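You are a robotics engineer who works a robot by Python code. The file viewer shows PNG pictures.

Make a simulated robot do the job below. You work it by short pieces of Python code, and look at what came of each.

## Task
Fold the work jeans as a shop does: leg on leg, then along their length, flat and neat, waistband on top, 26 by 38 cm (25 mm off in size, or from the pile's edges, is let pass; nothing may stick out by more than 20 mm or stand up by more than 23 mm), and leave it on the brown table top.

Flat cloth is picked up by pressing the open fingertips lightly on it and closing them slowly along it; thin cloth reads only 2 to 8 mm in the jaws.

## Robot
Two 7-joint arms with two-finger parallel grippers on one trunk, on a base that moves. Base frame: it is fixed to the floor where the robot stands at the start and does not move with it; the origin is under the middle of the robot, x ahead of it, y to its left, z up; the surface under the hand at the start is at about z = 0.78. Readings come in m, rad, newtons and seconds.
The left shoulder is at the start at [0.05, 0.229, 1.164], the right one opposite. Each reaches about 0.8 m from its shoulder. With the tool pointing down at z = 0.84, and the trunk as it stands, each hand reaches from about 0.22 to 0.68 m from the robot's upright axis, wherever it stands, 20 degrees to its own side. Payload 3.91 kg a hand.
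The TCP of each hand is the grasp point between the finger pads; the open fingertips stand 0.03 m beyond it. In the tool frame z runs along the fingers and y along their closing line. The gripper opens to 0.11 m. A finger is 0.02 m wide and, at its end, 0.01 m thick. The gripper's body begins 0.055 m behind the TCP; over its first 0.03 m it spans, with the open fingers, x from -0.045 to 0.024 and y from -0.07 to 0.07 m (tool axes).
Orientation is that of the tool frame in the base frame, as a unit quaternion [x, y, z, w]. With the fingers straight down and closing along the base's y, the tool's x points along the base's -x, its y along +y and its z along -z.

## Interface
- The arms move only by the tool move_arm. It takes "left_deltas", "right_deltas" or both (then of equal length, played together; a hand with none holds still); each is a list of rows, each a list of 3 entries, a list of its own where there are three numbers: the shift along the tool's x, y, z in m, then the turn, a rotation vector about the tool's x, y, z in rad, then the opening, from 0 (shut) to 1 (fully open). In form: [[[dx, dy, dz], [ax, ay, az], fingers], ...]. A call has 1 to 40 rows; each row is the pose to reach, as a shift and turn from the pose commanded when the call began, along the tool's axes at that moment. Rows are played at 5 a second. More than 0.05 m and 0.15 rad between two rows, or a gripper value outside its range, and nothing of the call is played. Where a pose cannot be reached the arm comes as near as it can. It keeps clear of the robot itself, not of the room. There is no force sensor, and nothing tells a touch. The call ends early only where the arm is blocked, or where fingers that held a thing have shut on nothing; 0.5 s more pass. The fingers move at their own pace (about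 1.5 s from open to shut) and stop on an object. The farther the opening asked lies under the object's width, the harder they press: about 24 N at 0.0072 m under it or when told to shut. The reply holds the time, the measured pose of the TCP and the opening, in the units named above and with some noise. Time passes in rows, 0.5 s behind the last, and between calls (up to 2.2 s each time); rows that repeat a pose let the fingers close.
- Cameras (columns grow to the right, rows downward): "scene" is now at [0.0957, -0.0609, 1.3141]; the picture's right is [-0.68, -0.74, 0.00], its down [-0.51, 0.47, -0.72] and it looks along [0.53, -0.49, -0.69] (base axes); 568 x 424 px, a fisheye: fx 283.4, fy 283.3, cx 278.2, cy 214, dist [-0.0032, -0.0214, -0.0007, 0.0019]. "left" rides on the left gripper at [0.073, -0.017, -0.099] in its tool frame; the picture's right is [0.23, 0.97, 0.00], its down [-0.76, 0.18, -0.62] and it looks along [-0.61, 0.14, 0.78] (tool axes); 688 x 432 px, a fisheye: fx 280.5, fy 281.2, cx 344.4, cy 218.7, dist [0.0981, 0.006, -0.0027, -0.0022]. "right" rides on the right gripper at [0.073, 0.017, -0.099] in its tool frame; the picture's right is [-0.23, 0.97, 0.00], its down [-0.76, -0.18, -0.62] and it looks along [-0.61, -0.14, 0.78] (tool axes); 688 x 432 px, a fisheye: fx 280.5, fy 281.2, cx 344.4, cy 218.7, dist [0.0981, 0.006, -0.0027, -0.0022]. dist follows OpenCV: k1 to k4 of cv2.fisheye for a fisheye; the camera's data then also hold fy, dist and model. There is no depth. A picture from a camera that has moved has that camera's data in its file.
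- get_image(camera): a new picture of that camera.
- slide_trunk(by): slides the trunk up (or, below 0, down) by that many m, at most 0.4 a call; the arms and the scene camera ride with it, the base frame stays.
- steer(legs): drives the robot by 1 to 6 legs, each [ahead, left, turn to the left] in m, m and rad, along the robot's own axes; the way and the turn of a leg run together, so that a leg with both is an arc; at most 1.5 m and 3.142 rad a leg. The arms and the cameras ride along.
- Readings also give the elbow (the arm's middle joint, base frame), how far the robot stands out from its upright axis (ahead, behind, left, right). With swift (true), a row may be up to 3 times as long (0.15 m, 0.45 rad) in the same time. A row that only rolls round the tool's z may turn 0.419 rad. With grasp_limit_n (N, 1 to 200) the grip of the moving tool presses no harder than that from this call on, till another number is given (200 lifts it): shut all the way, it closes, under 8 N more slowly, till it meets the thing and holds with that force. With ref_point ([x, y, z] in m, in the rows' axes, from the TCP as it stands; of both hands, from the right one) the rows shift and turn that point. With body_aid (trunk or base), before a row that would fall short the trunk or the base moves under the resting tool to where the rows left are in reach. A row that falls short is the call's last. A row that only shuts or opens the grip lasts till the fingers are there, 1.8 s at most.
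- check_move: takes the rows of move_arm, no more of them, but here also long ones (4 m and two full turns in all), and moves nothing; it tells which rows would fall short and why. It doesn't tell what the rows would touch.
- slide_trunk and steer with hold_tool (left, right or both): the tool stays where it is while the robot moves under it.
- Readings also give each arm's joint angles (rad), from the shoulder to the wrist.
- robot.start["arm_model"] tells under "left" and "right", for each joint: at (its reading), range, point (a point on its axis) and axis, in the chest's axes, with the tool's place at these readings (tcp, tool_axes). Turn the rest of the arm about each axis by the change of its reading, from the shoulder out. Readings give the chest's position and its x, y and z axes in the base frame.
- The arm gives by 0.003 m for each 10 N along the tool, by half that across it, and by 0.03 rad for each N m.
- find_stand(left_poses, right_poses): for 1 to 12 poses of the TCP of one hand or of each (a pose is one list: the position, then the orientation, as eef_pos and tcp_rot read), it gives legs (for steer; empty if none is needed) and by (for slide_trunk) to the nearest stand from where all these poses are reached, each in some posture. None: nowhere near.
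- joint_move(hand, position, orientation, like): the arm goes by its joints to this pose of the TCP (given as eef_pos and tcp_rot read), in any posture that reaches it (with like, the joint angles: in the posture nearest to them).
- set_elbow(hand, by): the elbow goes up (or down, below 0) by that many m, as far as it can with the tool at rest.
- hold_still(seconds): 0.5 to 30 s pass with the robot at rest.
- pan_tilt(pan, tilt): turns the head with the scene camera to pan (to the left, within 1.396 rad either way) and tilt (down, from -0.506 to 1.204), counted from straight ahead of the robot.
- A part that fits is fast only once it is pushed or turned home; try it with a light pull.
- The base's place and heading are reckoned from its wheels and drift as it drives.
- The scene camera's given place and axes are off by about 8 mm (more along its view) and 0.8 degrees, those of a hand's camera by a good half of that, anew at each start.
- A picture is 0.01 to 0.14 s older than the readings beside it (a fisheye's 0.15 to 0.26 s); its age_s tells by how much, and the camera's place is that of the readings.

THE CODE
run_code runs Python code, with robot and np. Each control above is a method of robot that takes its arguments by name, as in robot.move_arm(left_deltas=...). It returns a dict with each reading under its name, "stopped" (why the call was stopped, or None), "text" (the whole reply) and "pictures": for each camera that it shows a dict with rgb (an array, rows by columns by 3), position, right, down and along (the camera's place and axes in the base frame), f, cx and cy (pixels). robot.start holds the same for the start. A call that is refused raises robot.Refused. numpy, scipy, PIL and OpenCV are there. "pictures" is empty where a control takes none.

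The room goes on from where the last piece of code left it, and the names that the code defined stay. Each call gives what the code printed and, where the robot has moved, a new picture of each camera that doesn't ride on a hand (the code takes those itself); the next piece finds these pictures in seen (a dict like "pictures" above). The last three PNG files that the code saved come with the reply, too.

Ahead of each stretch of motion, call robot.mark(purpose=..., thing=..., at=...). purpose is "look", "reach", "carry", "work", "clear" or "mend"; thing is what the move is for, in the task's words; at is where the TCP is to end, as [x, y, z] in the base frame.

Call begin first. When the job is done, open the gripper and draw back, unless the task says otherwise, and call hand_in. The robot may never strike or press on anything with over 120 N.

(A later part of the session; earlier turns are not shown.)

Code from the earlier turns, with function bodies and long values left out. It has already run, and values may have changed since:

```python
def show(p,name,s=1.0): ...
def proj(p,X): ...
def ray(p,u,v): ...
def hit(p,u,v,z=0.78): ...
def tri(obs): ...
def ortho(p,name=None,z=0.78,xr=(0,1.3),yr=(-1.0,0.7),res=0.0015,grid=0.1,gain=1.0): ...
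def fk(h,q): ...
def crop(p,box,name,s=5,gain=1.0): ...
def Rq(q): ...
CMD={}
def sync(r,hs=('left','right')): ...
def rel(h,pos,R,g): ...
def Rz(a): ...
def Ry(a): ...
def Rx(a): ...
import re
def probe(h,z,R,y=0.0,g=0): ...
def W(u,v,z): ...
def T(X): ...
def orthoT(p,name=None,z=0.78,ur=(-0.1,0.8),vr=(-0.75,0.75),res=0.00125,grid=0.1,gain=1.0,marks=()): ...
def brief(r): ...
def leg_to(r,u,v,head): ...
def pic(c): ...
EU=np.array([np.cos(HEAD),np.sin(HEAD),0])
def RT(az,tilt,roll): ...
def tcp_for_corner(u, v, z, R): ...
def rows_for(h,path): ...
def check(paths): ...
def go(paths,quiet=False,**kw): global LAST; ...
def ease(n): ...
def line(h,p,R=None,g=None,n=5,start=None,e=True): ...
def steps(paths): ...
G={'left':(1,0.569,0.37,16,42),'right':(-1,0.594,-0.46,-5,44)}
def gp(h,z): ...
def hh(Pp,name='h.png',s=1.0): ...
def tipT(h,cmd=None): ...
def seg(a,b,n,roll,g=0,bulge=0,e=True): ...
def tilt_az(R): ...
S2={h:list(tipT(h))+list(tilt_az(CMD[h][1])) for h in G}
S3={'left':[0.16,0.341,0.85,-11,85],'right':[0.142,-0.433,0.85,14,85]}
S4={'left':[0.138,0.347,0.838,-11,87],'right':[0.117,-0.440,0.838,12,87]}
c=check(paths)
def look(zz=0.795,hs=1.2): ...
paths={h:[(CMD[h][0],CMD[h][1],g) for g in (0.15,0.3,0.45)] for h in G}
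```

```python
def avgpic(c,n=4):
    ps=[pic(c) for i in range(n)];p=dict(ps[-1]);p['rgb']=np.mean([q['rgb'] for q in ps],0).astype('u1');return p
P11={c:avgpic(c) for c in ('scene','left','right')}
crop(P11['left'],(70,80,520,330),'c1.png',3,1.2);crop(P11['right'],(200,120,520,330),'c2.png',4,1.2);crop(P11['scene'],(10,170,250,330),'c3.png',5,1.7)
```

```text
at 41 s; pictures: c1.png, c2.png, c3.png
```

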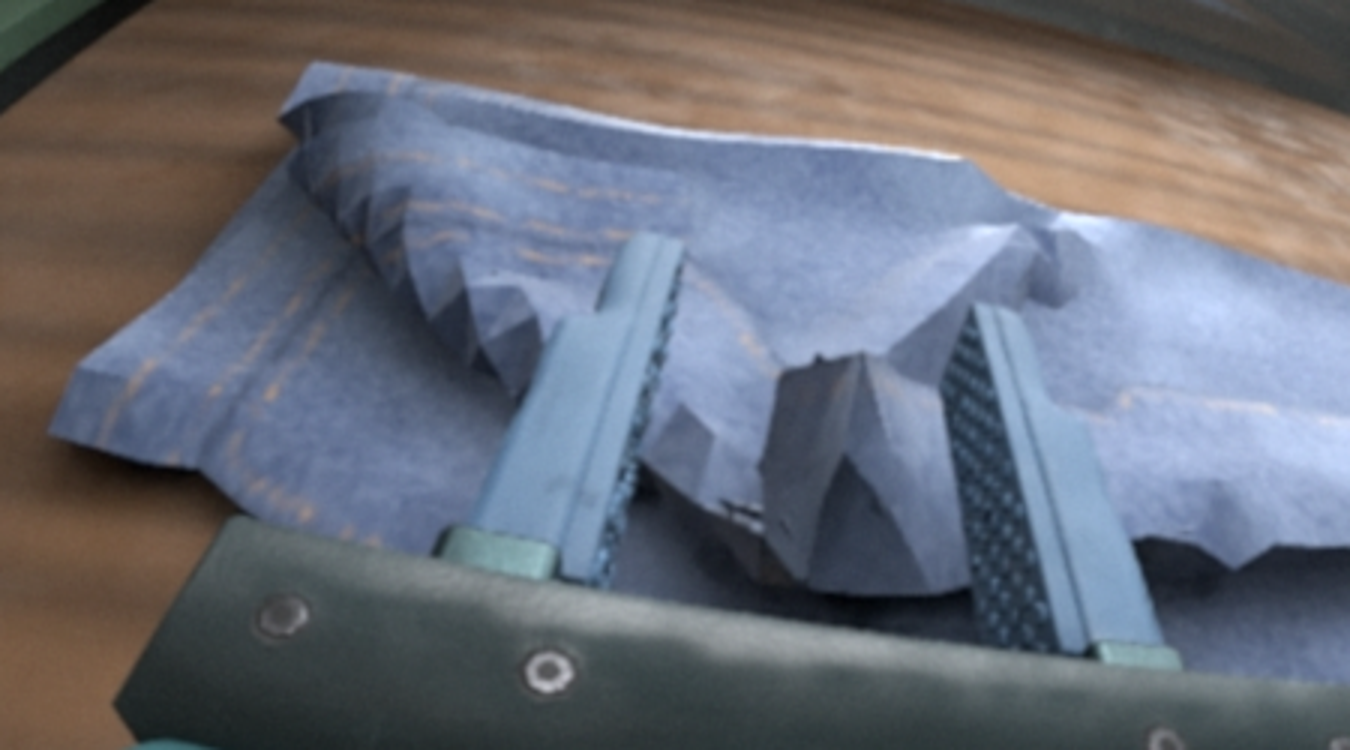

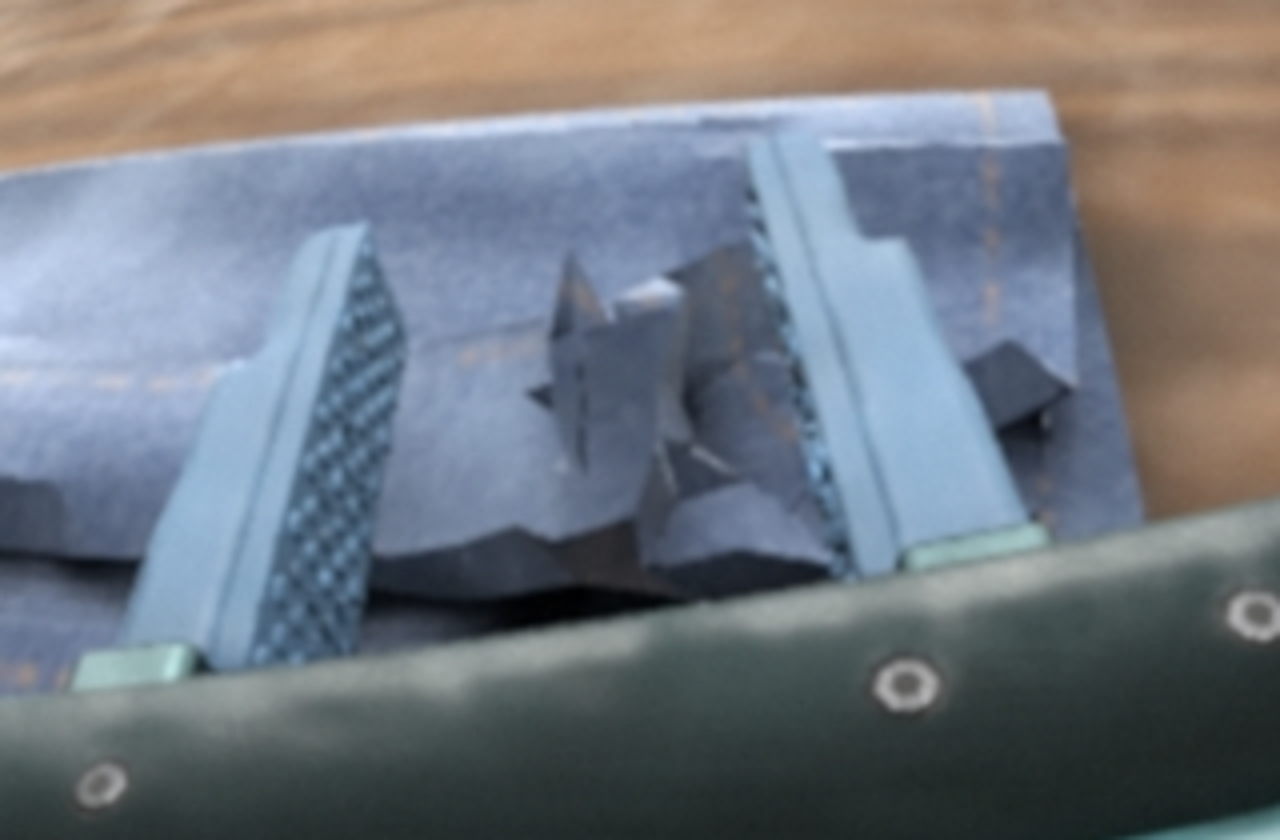

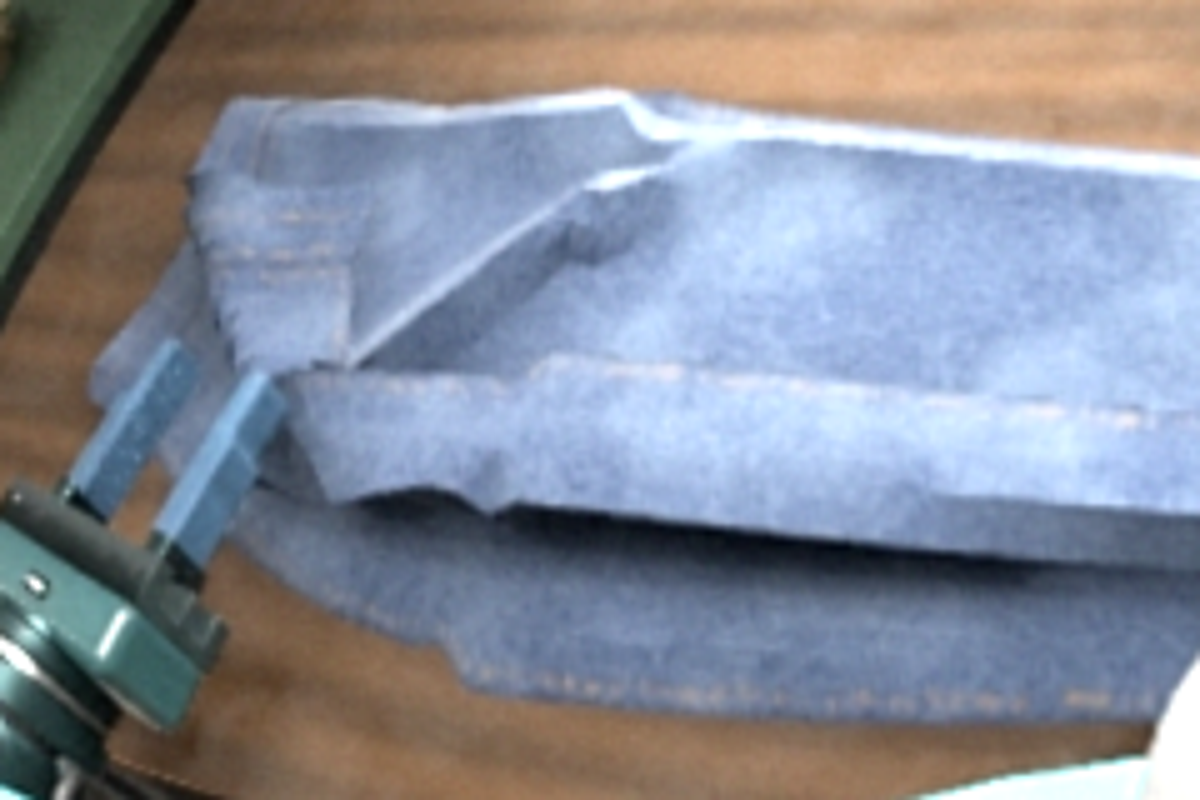

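```python
def tipR(u,v,z,R): return W(u,v,z)-0.03*R[:,2]      # TCP for the middle of the fingertips at (u,v,z)
def segm(a,b,n,roll,g0=0,g1=None,bulge=0,e=True):
    a=np.array(a,float);b=np.array(b,float);out=[];g1=g0 if g1 is None else g1
    for f in (ease(n) if e else np.arange(1,n+1)/n):
        u,v,z,az,tl=a+(b-a)*f;z+=bulge*np.sin(np.pi*f);R=RT(az,tl,roll)
        out.append((tipR(u,v,z,R),R,g0+(g1-g0)*f))
    return out
def tipM(h):
    p,R,_=CMD[h];return T(p+0.03*R[:,2])
for dz in (0.08,0.14,0.2):
    paths={}
    for h,s,v in (('left',1,0.345),('right',-1,-0.44)):
        k=[list(tipM(h)+[0,0,dz])+[S4[h][3],87],[0.17,v,0.88,0,-40],[0.14,v,0.82,0,-40],[0.33,v,1.0,0,45],[0.10,v,0.83,-s*8,85]]
        pa=[]
        for a,b,n in zip(k[:-1],k[1:],(14,2,12,12)): pa+=segm(a,b,n,s*180,e=False)
        paths[h]=[(p-np.array([0,0,dz]),R,0.4) for p,R,g in pa]
    print(dz,check(paths))
```

```text
0.08 left hand would fall short: row 38, 39, 40 (row 38: joint 3, 5 at its end (1 is at the shoulder); short by 0.009 m and 0.017 rad; another posture of the arm reaches the last pose; with body_aid the robot looks for a place from which the rows are in reach)
right hand would fall short: row 4, 5, 37, 38, 39, 40 (row 4: joint 4 at its end (1 is at the shoulder); short by 0.006 m and 0.175 rad; another posture of the arm reaches the last pose; with body_aid the robot looks for a place from which the rows are in reach)
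0.14 left hand would fall short: row 34, 35, 36, 37, 38, 39, 40 (row 34: joint 3, 5 at its end (1 is at the shoulder); short by 0.026 m and 0.07 rad; another posture of the arm reaches the last pose; with body_aid the robot looks for a place from which the rows are in reach)
right hand would fall short: row 33, 34, 35, 36, 37, 38, 39, 40 (row 33: joint 3, 5 at its end (1 is at the shoulder); short by 0.026 m and 0.07 rad; another posture of the arm reaches the last pose; with body_aid the robot looks for a place from which the rows are in reach)
0.2 left hand would fall short: row 31 (row 31: joint 5 at its end (1 is at the shoulder); short by 0.016 m and 0.035 rad; another posture of the arm reaches the last pose; with body_aid the robot looks for a place from which the rows are in reach)
right hand would fall short: row 31 (row 31: joint 5 at its end (1 is at the shoulder); short by 0.019 m and 0.052 rad; another posture of the arm reaches the last pose; with body_aid the robot looks for a place from which the rows are in reach)
at 41 s; pictures: scene
```

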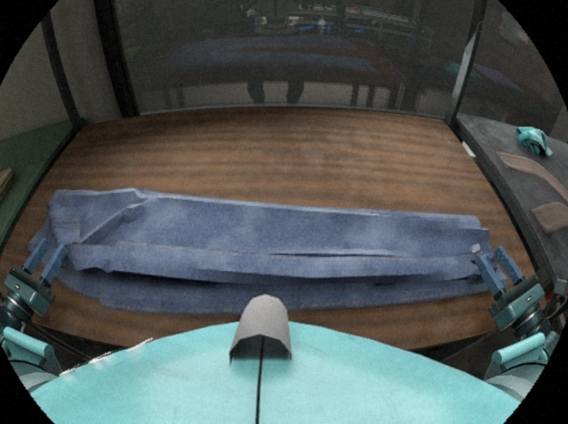

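```python
def short(t): return ' | '.join(re.sub(r'; short by.*','',l).replace('hand would fall short','') for l in t.split('\n'))
for dz in (0.08,0.14,0.2):
  for du in (0,0.05,0.1):
   for yw in (12,22):
    paths={}
    for h,s,v in (('left',1,0.345),('right',-1,-0.44)):
        k=[list(tipM(h)+[-du,0,dz])+[S4[h][3],87],[0.17,v,0.88,-s*5,-40],[0.14,v,0.82,0,-40],[0.34,v,1.0,-s*yw*0.7,40],[0.10,v,0.83,-s*yw,85]]
        pa=[]
        for a,b,n in zip(k[:-1],k[1:],(14,2,12,12)): pa+=segm(a,b,n,s*180,e=False)
        paths[h]=[(p-np.array([0,0,dz])+du*EU,R,0.4) for p,R,g in pa]
    print(dz,du,yw,short(check(paths)))
```

```text
0.08 0 12 right : row 38 (row 38: joint 3 at its end (1 is at the shoulder)
0.08 0 22 every row is in reach
0.08 0.05 12 left : row 37, 38, 39, 40 (row 37: joint 3, 5 at its end (1 is at the shoulder) | right : row 36, 37, 38, 39, 40 (row 36: joint 3, 5 at its end (1 is at the shoulder)
0.08 0.05 22 left : row 40 (row 40: joint 2, 3 at its end (1 is at the shoulder)
0.08 0.1 12 left : row 35, 36, 37, 38, 39, 40 (row 35: joint 5 at its end (1 is at the shoulder) | right : row 35 (row 35: joint 5 at its end (1 is at the shoulder)
0.08 0.1 22 right : row 36, 37, 38, 39, 40 (row 36: joint 3, 5 at its end (1 is at the shoulder)
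0.14 0 12 left : row 35, 36, 37, 38, 39, 40 (row 35: joint 3, 5 at its end (1 is at the shoulder) | right : row 34, 35, 36, 37, 38, 39, 40 (row 34: joint 3, 5 at its end (1 is at the shoulder)
0.14 0 22 right : row 36 (row 36: joint 3, 5 at its end (1 is at the shoulder)
0.14 0.05 12 left : row 34, 35, 36, 37, 38, 39, 40 (row 34: joint 3, 5 at its end (1 is at the shoulder) | right : row 33 (row 33: joint 5 at its end (1 is at the shoulder)
0.14 0.05 22 right : row 34, 35, 36, 37, 38, 39, 40 (row 34: joint 3, 5 at its end (1 is at the shoulder)
0.14 0.1 12 left : row 34 (row 34: joint 5 at its end (1 is at the shoulder)
0.14 0.1 22 every row is in reach
0.2 0 12 left : row 32, 33, 34, 35, 36, 37, 38, 39, 40 (row 32: joint 5 at its end (1 is at the shoulder) | right : row 32 (row 32: joint 5 at its end (1 is at the shoulder)
0.2 0 22 left : row 33, 34, 35, 36, 37, 38, 39, 40 (row 33: joint 3, 5 at its end (1 is at the shoulder) | right : row 33, 34, 35, 36, 37, 38, 39, 40 (row 33: joint 3, 5 at its end (1 is at the shoulder)
0.2 0.05 12 left : row 33 (row 33: joint 5 at its end (1 is at the shoulder)
0.2 0.05 22 every row is in reach
0.2 0.1 12 every row is in reach
0.2 0.1 22 every row is in reach
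at 41 s; pictures: scene
```

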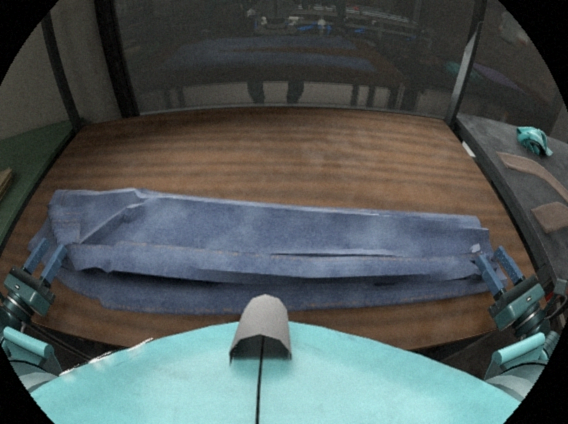

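```python
robot.mark(purpose='clear',thing='work jeans',at=(CMD['left'][0]+[0,0,0.19]-0.09*EU).tolist())
r=robot.slide_trunk(by=0.19);LAST=r
P12={c:avgpic(c,2) for c in ('scene','left','right')}
r=robot.steer(legs=[[-0.09,0,0]]);LAST=r;brief(r);sync(r)
P13={c:avgpic(c,3) for c in ('scene','left','right')}
hh(P12,s=1.3);show(P13['scene'],'s.png',2);orthoT(P13['scene'],'a.png',z=0.80,gain=1.6,ur=(-0.05,0.5),vr=(-0.65,0.65),res=0.001);
```

```text
t=45.1 stop=None base=[0.2117, 0.0256, -0.455]
 left T=[0.0203 0.3533 1.0395] g=0.0498 q=[ 1.72  2.32 -2.39  2.26 -2.33 -0.39  0.16]
 right T=[-1.0000e-03 -4.4560e-01  1.0394e+00] g=0.0499 q=[ 1.66  2.33 -2.43  2.34 -2.26 -0.44  0.04]
 chest [-0.289 -0.059  1.234]
at 45 s; pictures: scene, h.png, s.png, a.png
```

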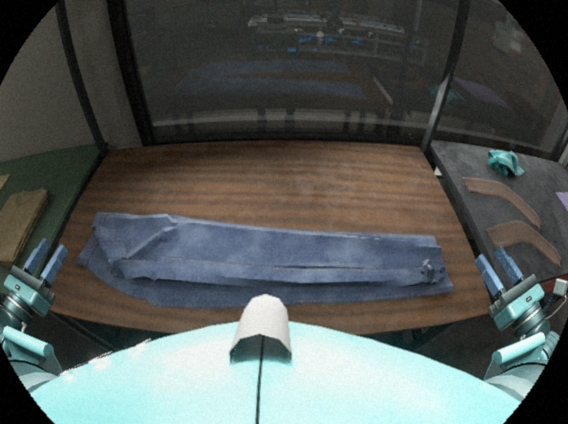

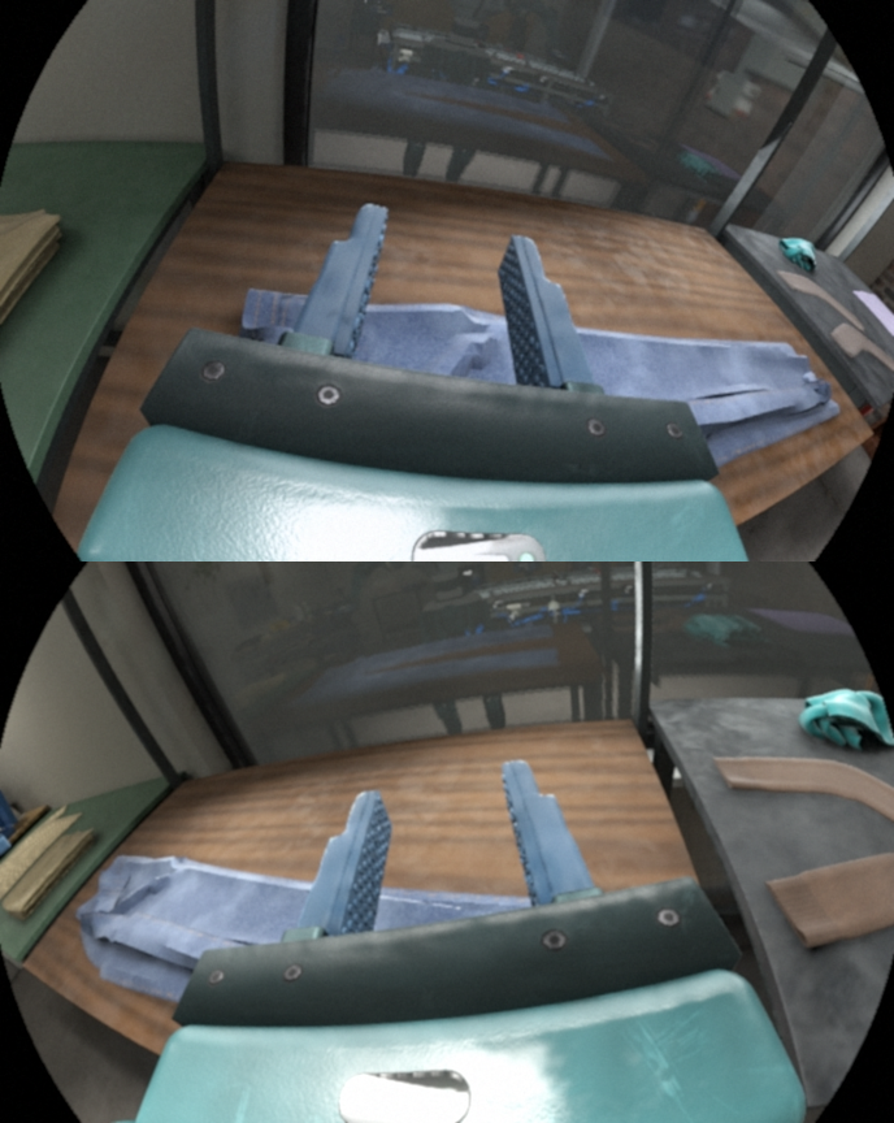

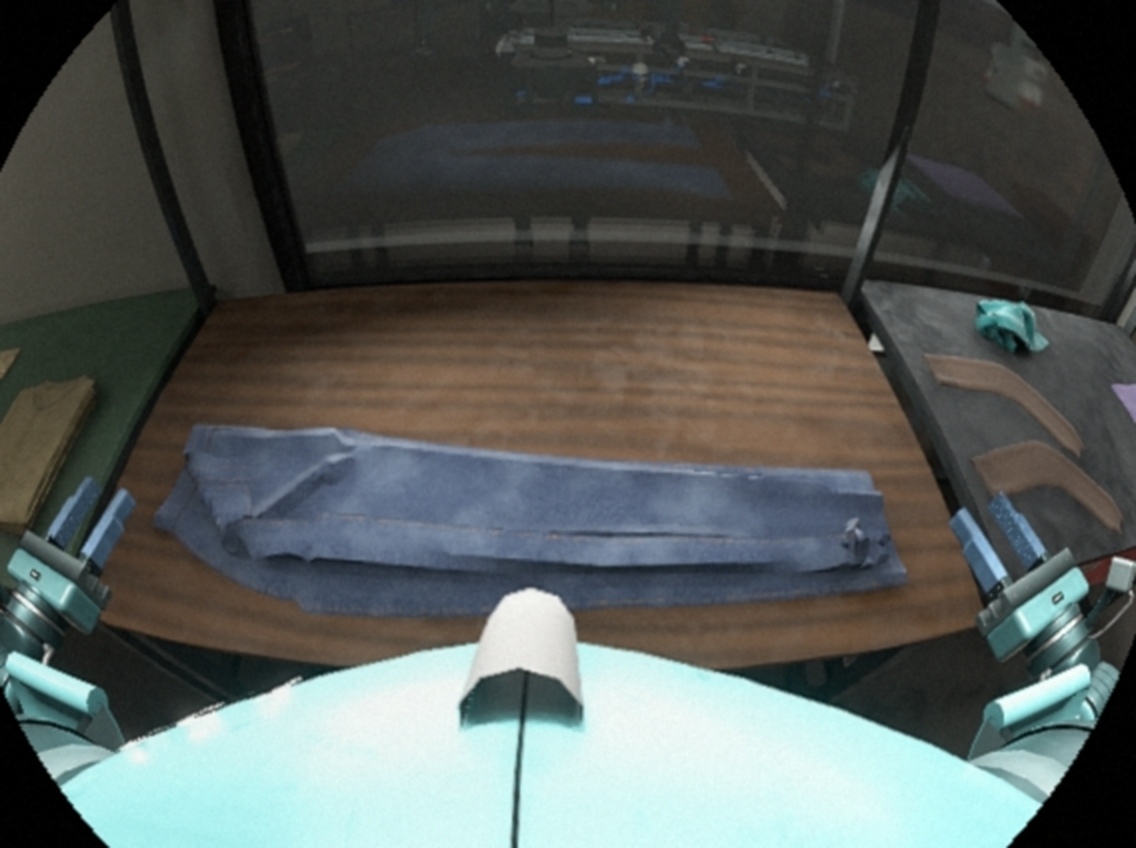

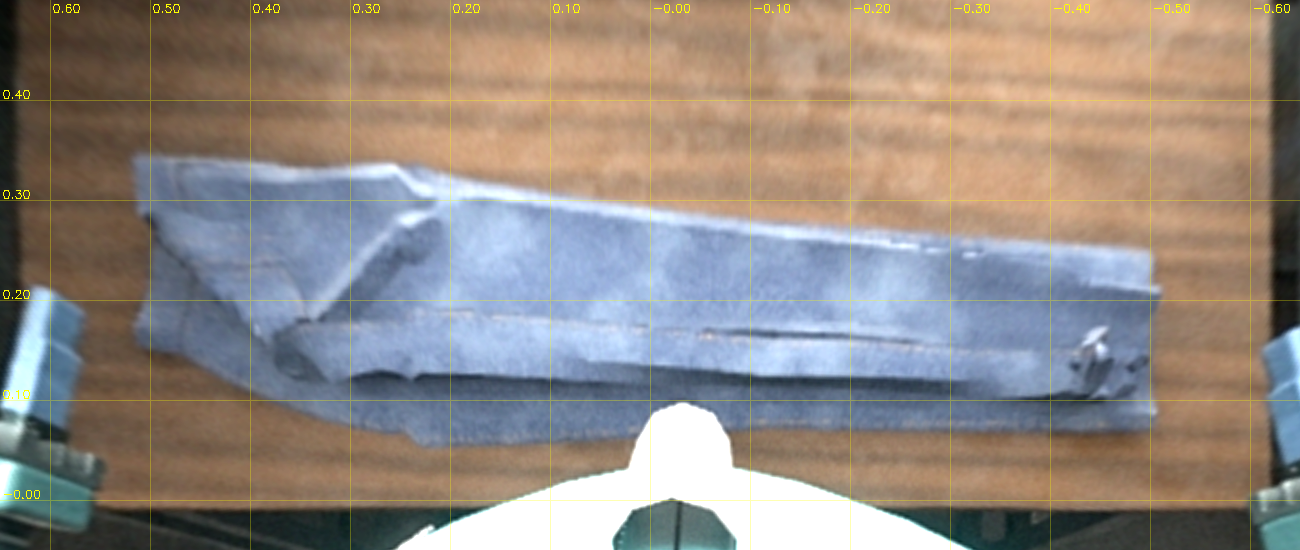

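```python
K0={h:list(tipM(h))+list(tilt_az(CMD[h][1])) for h in G};print(K0)
K1={'left':[0.15,0.34,0.915,-3,20],'right':[0.135,-0.45,0.915,3,20]}
paths={h:segm(K0[h],K1[h],10,G[h][0]*180,0.45,0.45) for h in G}
steps(paths);c=check(paths);print(c)
if c.startswith('every'):
    robot.mark(purpose='mend',thing='work jeans, rolled-back seam',at=paths['left'][-1][0].tolist())
    r=go(paths)
    P14={c:avgpic(c,3) for c in ('left','right')};hh(P14,s=1.5)
    orthoT(P14['left'],'b.png',z=0.815,ur=(0.0,0.4),vr=(0.1,0.6),res=0.0005,grid=0.05);orthoT(P14['right'],'c.png',z=0.815,ur=(0.0,0.35),vr=(-0.65,-0.2),res=0.0005,grid=0.05);
```

```text
{'left': [np.float64(0.04970415535074341), np.float64(0.34746919038333696), np.float64(1.037850620695447), np.float64(-11.297408845198497), np.float64(86.84832843331593)], 'right': [np.float64(0.028266824164870356), np.float64(-0.43932743170964883), np.float64(1.0377797079538775), np.float64(12.16310335999105), np.float64(86.90396367714531)]}
left 10 0.0194 0.146
right 10 0.02 0.146
every row is in reach
t=47.7 stop=None base=[0.2112, 0.0258, -0.455]
 left T=[0.1399 0.3405 0.9436] g=0.0498 q=[ 1.85  1.41 -2.26  1.96 -1.91  0.87  0.62]
 right T=[ 0.1247 -0.4502  0.9433] g=0.0499 q=[ 2.    1.4  -2.43  2.01 -1.93  0.86  0.68]
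 chest [-0.289 -0.059  1.234]
  err left [ 0.1 -0.   0.4] [ 0.    -0.004  0.001] g 0.0498
  err right [-0.   0.4  0.1] [ 0.004 -0.     0.002] g 0.0499
at 48 s; pictures: scene, h.png, b.png, c.png
```

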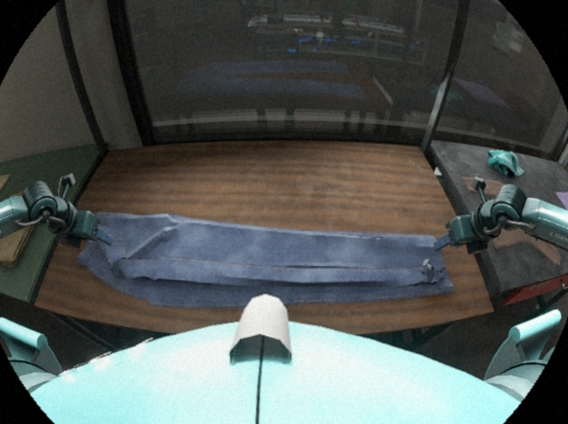

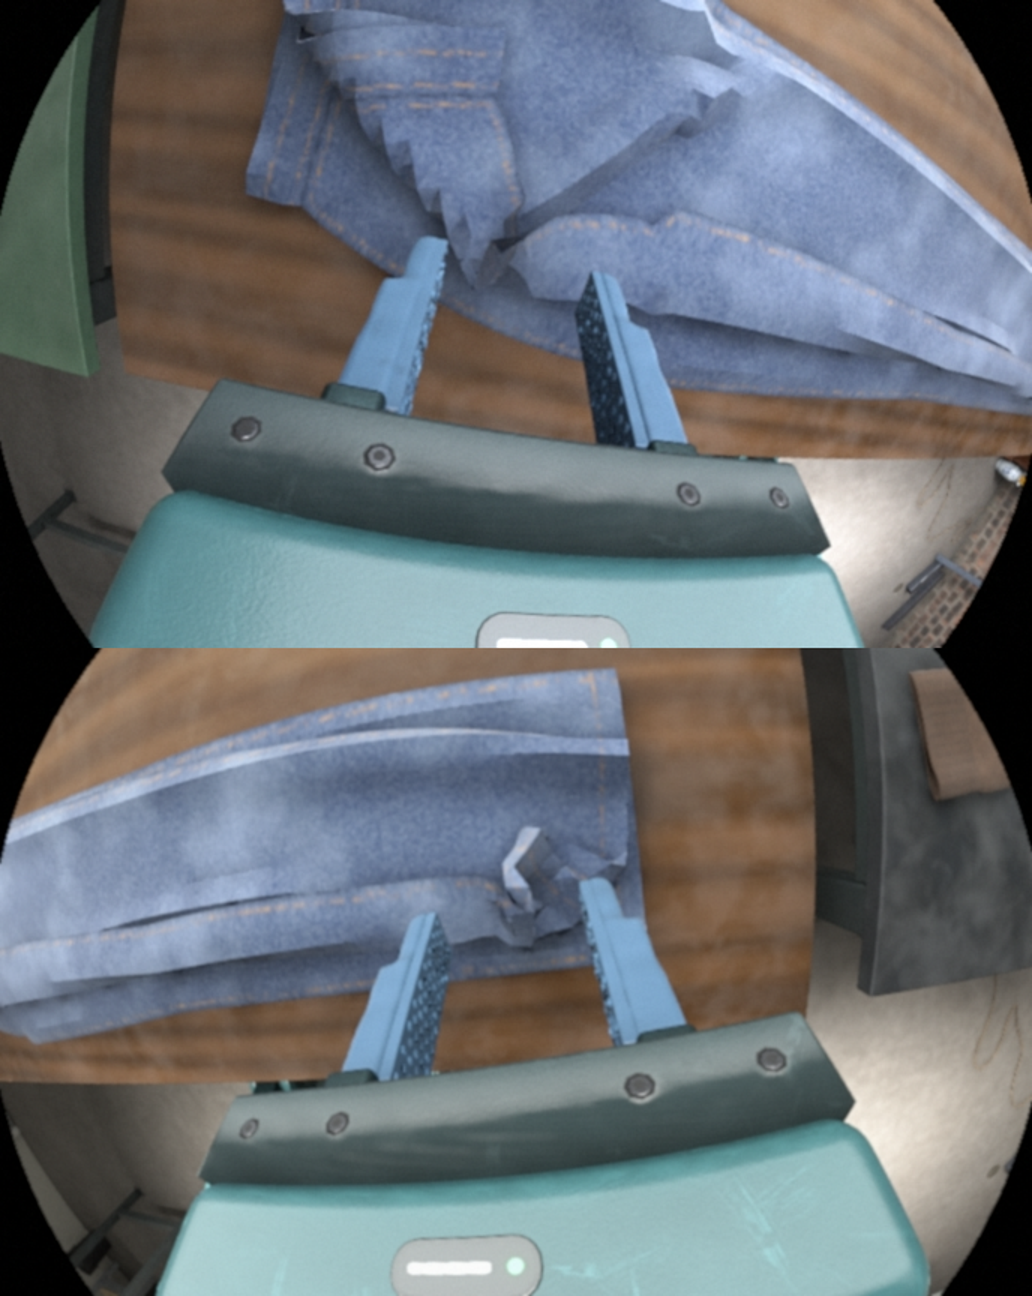

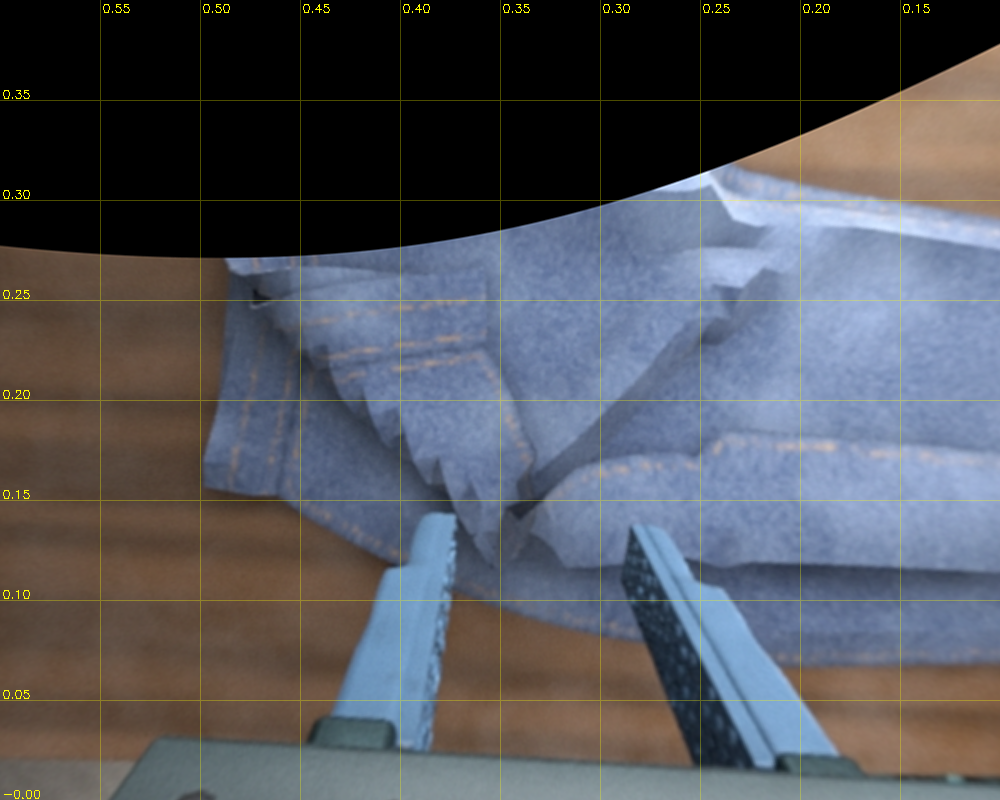

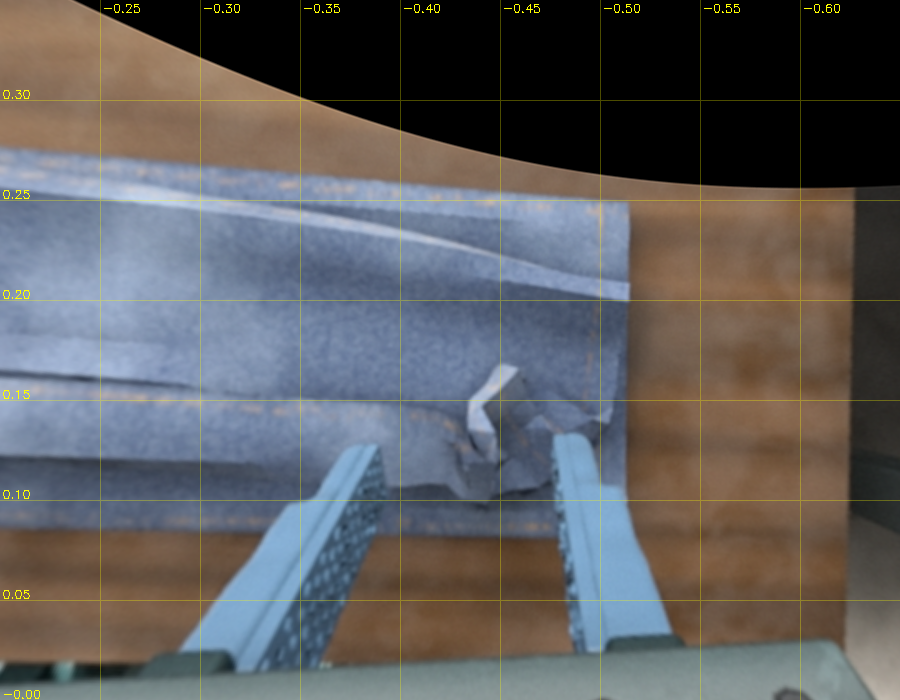

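```python
def triT(obs):
    X,e=tri(obs);return np.round(T(X),4),np.round(e,4)
print('L apex',triT([(P11['left'],356.7,198.3),(P14['left'],331,175)]))
print('L waist corner',triT([(P11['left'],70+685/3,80+178/3),(P14['left'],506/1.5,35/1.5)]))
print('L notch',triT([(P11['left'],70+1135/3,80+392/3),(P14['left'],678/1.5,213/1.5)]))
print('R corner',triT([(P11['right'],362.5,192.5),(P14['right'],354.7,121.3)]))
print('R pleat',triT([(P11['right'],343,183.75),(P14['right'],507/1.5,(868-648)/1.5)]))
print('R hem inner top',triT([(P11['right'],200+1068/4,120+143/4),(P14['right'],629/1.5,(741-648)/1.5)]))
print('R hem inner low',triT([(P11['right'],200+1048/4,120+90/4),(P14['right'],615/1.5,(669-648)/1.5)]))
print('L waist low',triT([(P11['left'],70+52/3,80+432/3),(P14['left'],247/1.5,192/1.5)]))
crop(P14['left'],(260,0,480,230),'c1.png',5,1.1);crop(P14['right'],(280,80,440,220),'c2.png',7,1.1)
```

```text
L apex (array([0.1366, 0.3409, 0.837 ]), array([0.0025, 0.0025]))
L waist corner (array([0.2674, 0.3582, 0.8014]), array([0.0012, 0.0012]))
L notch (array([0.183 , 0.2275, 0.7941]), array([0.0005, 0.0005]))
R corner (array([ 0.1631, -0.4447,  0.8055]), array([0.0097, 0.0097]))
R pleat (array([ 0.1456, -0.4333,  0.8259]), array([0.0049, 0.0049]))
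R hem inner top (array([ 0.2096, -0.5175,  0.8009]), array([0.0009, 0.0009]))
R hem inner low (array([ 0.2583, -0.5194,  0.7869]), array([0.0003, 0.0003]))
L waist low (array([0.1558, 0.5122, 0.7875]), array([0.0005, 0.0005]))
at 48 s; pictures: c1.png, c2.png
```

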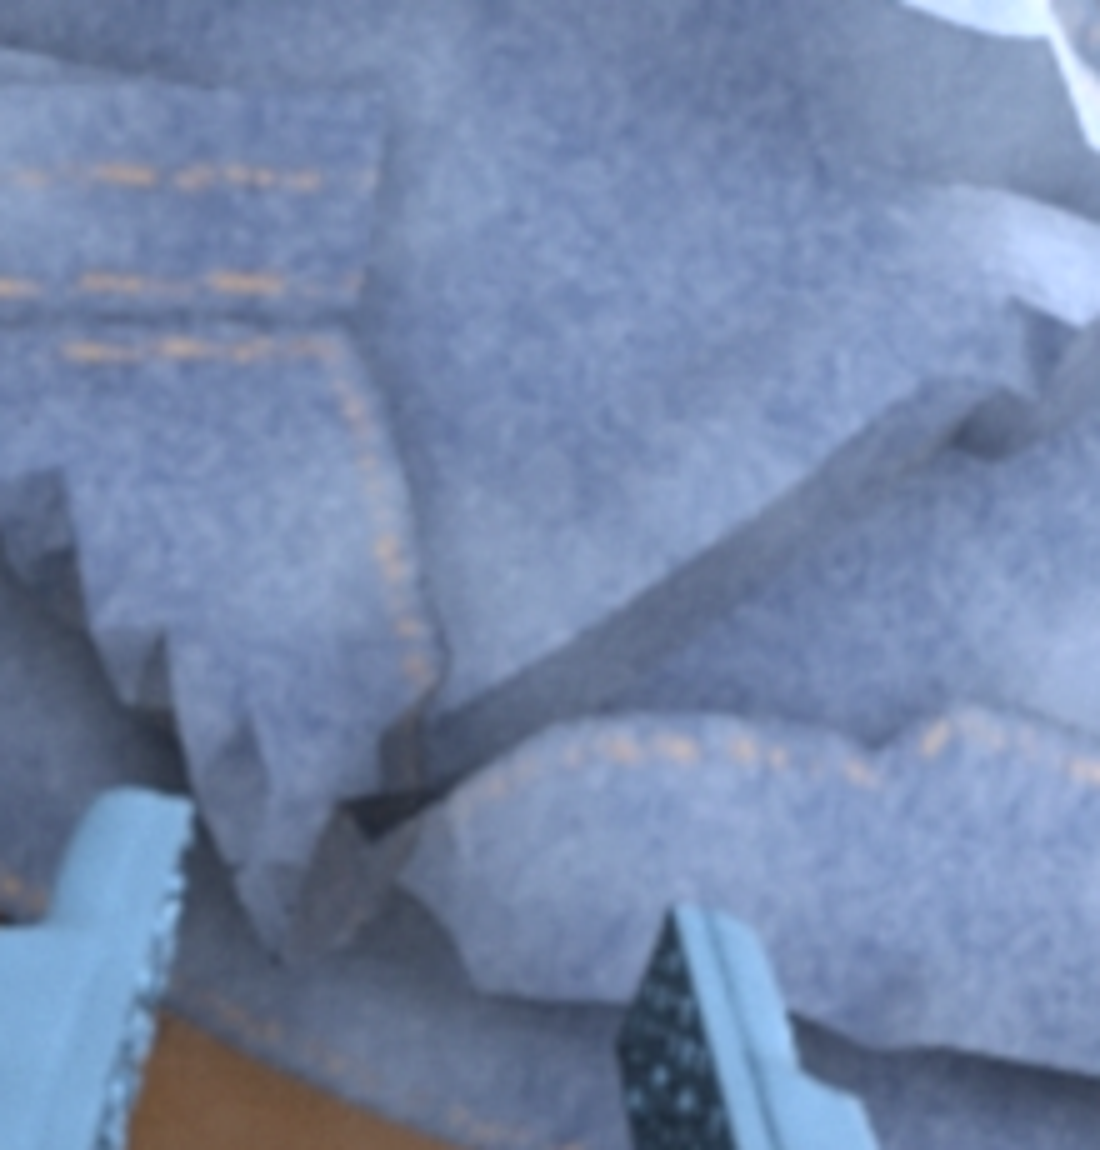

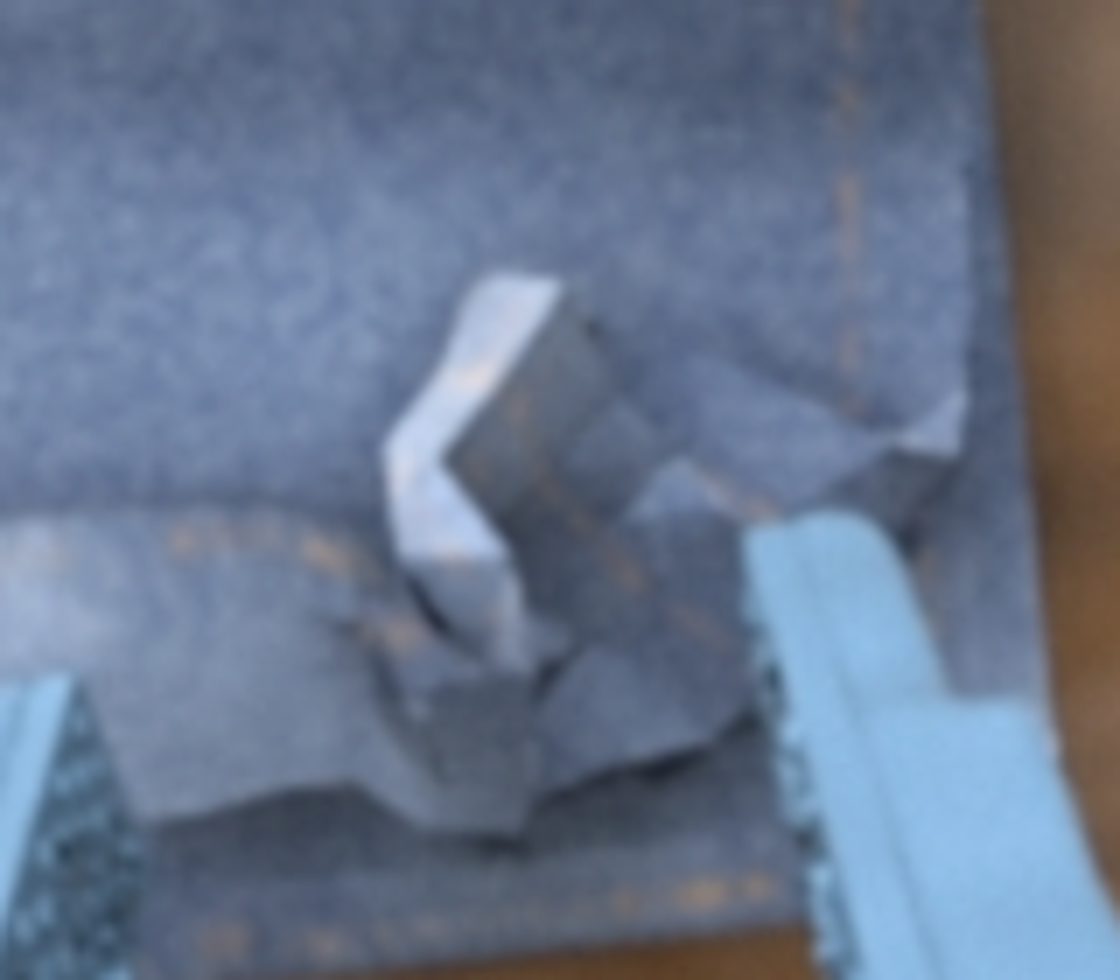

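```python
print('near end',triT([(P11['right'],200+648/4,120+300/4),(P14['right'],280+452/7,80+555/7)]))
print('bend',triT([(P11['right'],200+660/4,120+280/4),(P14['right'],280+440/7,80+460/7)]))
print('far corner',triT([(P11['right'],200+750/4,120+240/4),(P14['right'],280+560/7,80+282/7)]))
print('stitch cross',triT([(P11['right'],200+735/4,120+340/4),(P14['right'],280+530/7,80+460/7)]))
def seg6(a,b,n,g0=0,g1=None,bulge=0,e=True):
    # a,b: u,v,z of the fingertips' middle, az, tilt, roll
    a=np.array(a,float);b=np.array(b,float);out=[];g1=g0 if g1 is None else g1
    for f in (ease(n) if e else np.arange(1,n+1)/n):
        u,v,z,az,tl,ro=a+(b-a)*f;z+=bulge*np.sin(np.pi*f);R=RT(az,tl,ro)
        out.append((tipR(u,v,z,R),R,g0+(g1-g0)*f))
    return out
def chain(keys,ns,g=0,e=False):
    pa=[]
    for a,b,n in zip(keys[:-1],keys[1:],ns): pa+=seg6(a,b,n,g,e=e)
    return pa
KL=[K1['left']+[180],[0.135,0.341,0.82,-5,-22,180],[0.35,0.355,1.015,-5,22,180],[0.118,0.355,0.815,-16,85,180]]
KR=[K1['right']+[-180],[0.148,-0.447,0.812,0,0,-180],[0.35,-0.503,1.04,0,5,-270],[0.098,-0.503,0.815,0,62,-270]]
print(check({'left':chain(KL,(8,16,16)),'right':chain(KR,(8,16,16))}))
```

```text
near end (array([ 0.1355, -0.4417,  0.8231]), array([0.0003, 0.0003]))
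bend (array([ 0.1467, -0.4415,  0.8185]), array([0., 0.]))
far corner (array([ 0.1653, -0.4567,  0.8124]), array([0.0024, 0.0024]))
stitch cross (array([ 0.1442, -0.4522,  0.8067]), array([0.0005, 0.0005]))
every row is in reach
at 48 s; pictures: scene
```

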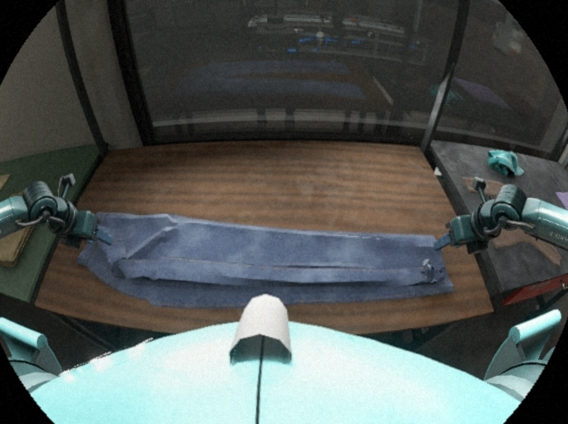

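```python
GL=[0.135,0.341,0.815,-5,-22,180];GR=[0.151,-0.448,0.804,-14,0,-180]
aL=[0.147,0.341,0.855,-5,-20,180];aR=[0.15,-0.448,0.85,-13,1,-180]
paths={'left':seg6(K1['left']+[180],aL,6,0.45,0.38,e=False)+seg6(aL,GL,3,0.38),
       'right':seg6(K1['right']+[-180],aR,6,0.45,0.34,e=False)+seg6(aR,GR,3,0.34)}
steps(paths);c=check(paths);print(c)
if c.startswith('every'):
    robot.mark(purpose='mend',thing='work jeans, rolled-back seam',at=paths['left'][-1][0].tolist())
    r=go(paths)
    P15={c:avgpic(c,2) for c in ('left','right')};hh(P15,s=1.6)
```

```text
left 9 0.0171 0.117
right 9 0.0187 0.072
every row is in reach
t=50.0 stop=None base=[0.2112, 0.0258, -0.455]
 left T=[0.1463 0.3403 0.8422] g=0.0429 q=[ 1.44  0.85 -2.12  1.19 -1.31  1.31  0.19]
 right T=[ 0.1508 -0.4479  0.8338] g=0.0370 q=[ 1.49  1.02 -2.16  1.52 -1.58  0.92  0.75]
 chest [-0.288 -0.059  1.232]
  err left [ 0.1  0.3 -0.6] [ 0.002 -0.002  0.001] g 0.0429
  err right [-0.2  0.1 -0.2] [ 0.002  0.    -0.004] g 0.037
at 50 s; pictures: scene, h.png
```

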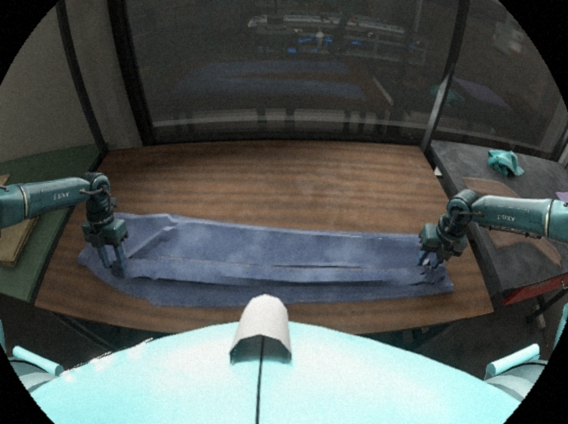

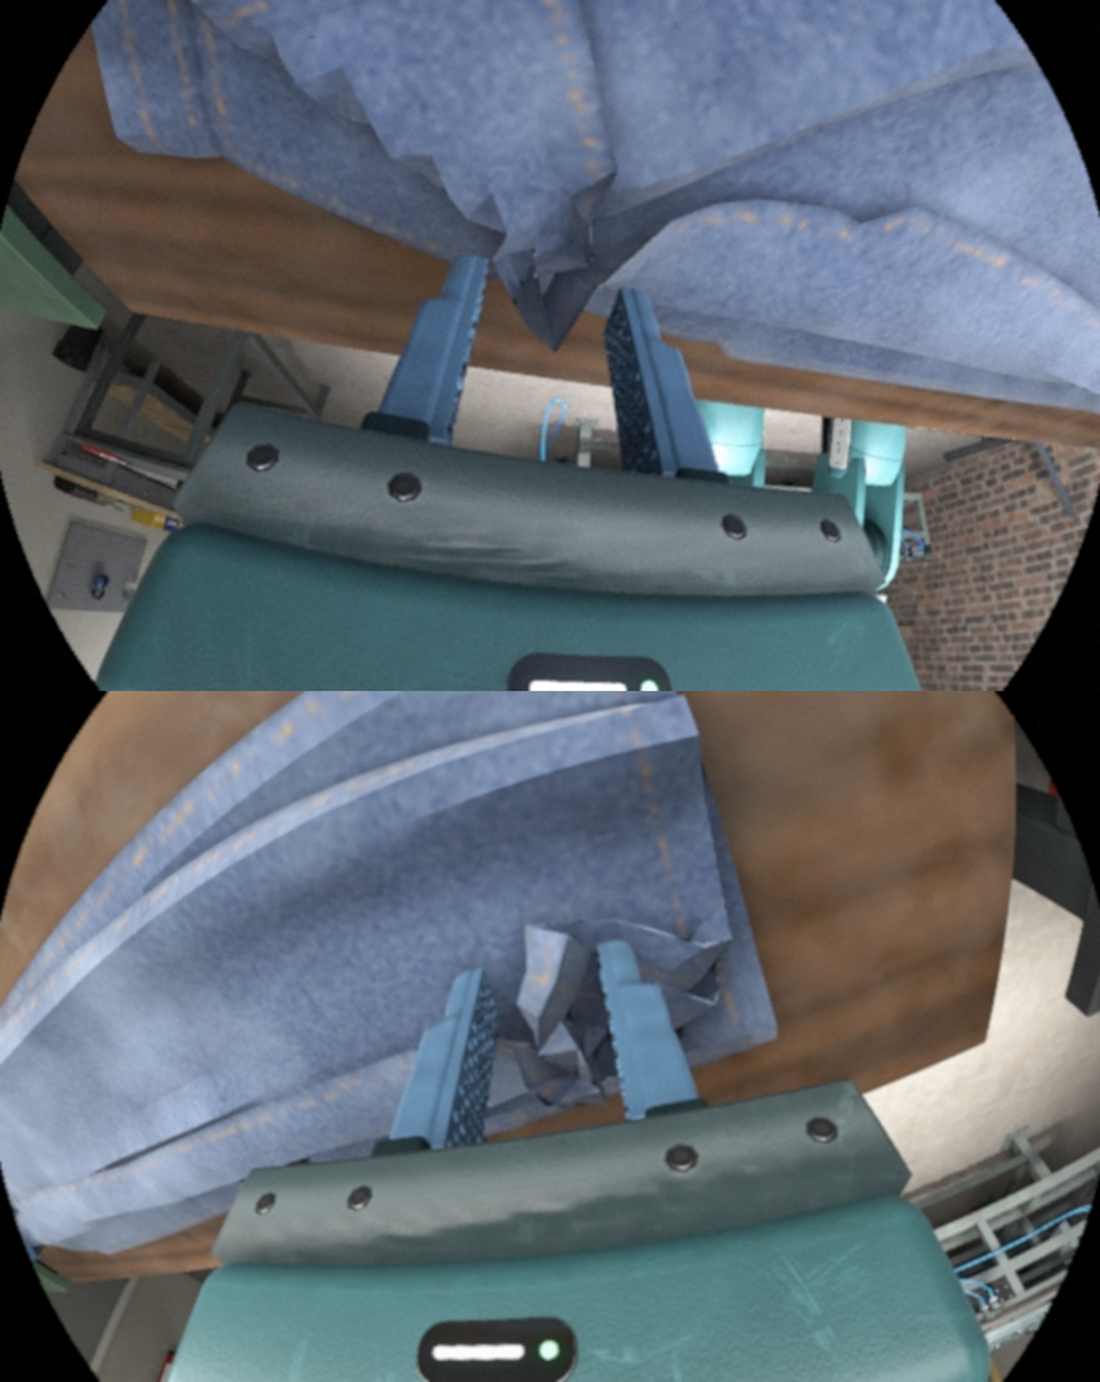

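```python
GL2=list(GL);GL2[2]-=0.002;GR2=list(GR);GR2[1]+=0.002
paths={'left':seg6(GL,GL2,5,0.38,0,e=False),'right':seg6(GR,GR2,5,0.34,0,e=False)}
r=go(paths)
P16={c:avgpic(c,2) for c in ('left','right')};hh(P16,s=1.6)
```

```text
t=52.1 stop=None base=[0.2112, 0.0258, -0.455]
 left T=[0.1461 0.3394 0.8402] g=0.0048 q=[ 1.43  0.85 -2.12  1.19 -1.31  1.31  0.18]
 right T=[ 0.1508 -0.446   0.8338] g=0.0029 q=[ 1.49  1.02 -2.16  1.52 -1.58  0.92  0.76]
 chest [-0.288 -0.059  1.232]
  err left [-0.  -0.6 -0.6] [-0.001 -0.    -0.001] g 0.0048
  err right [-0.2  0.  -0.2] [ 0.002  0.    -0.004] g 0.0029
at 52 s; pictures: scene, h.png
```

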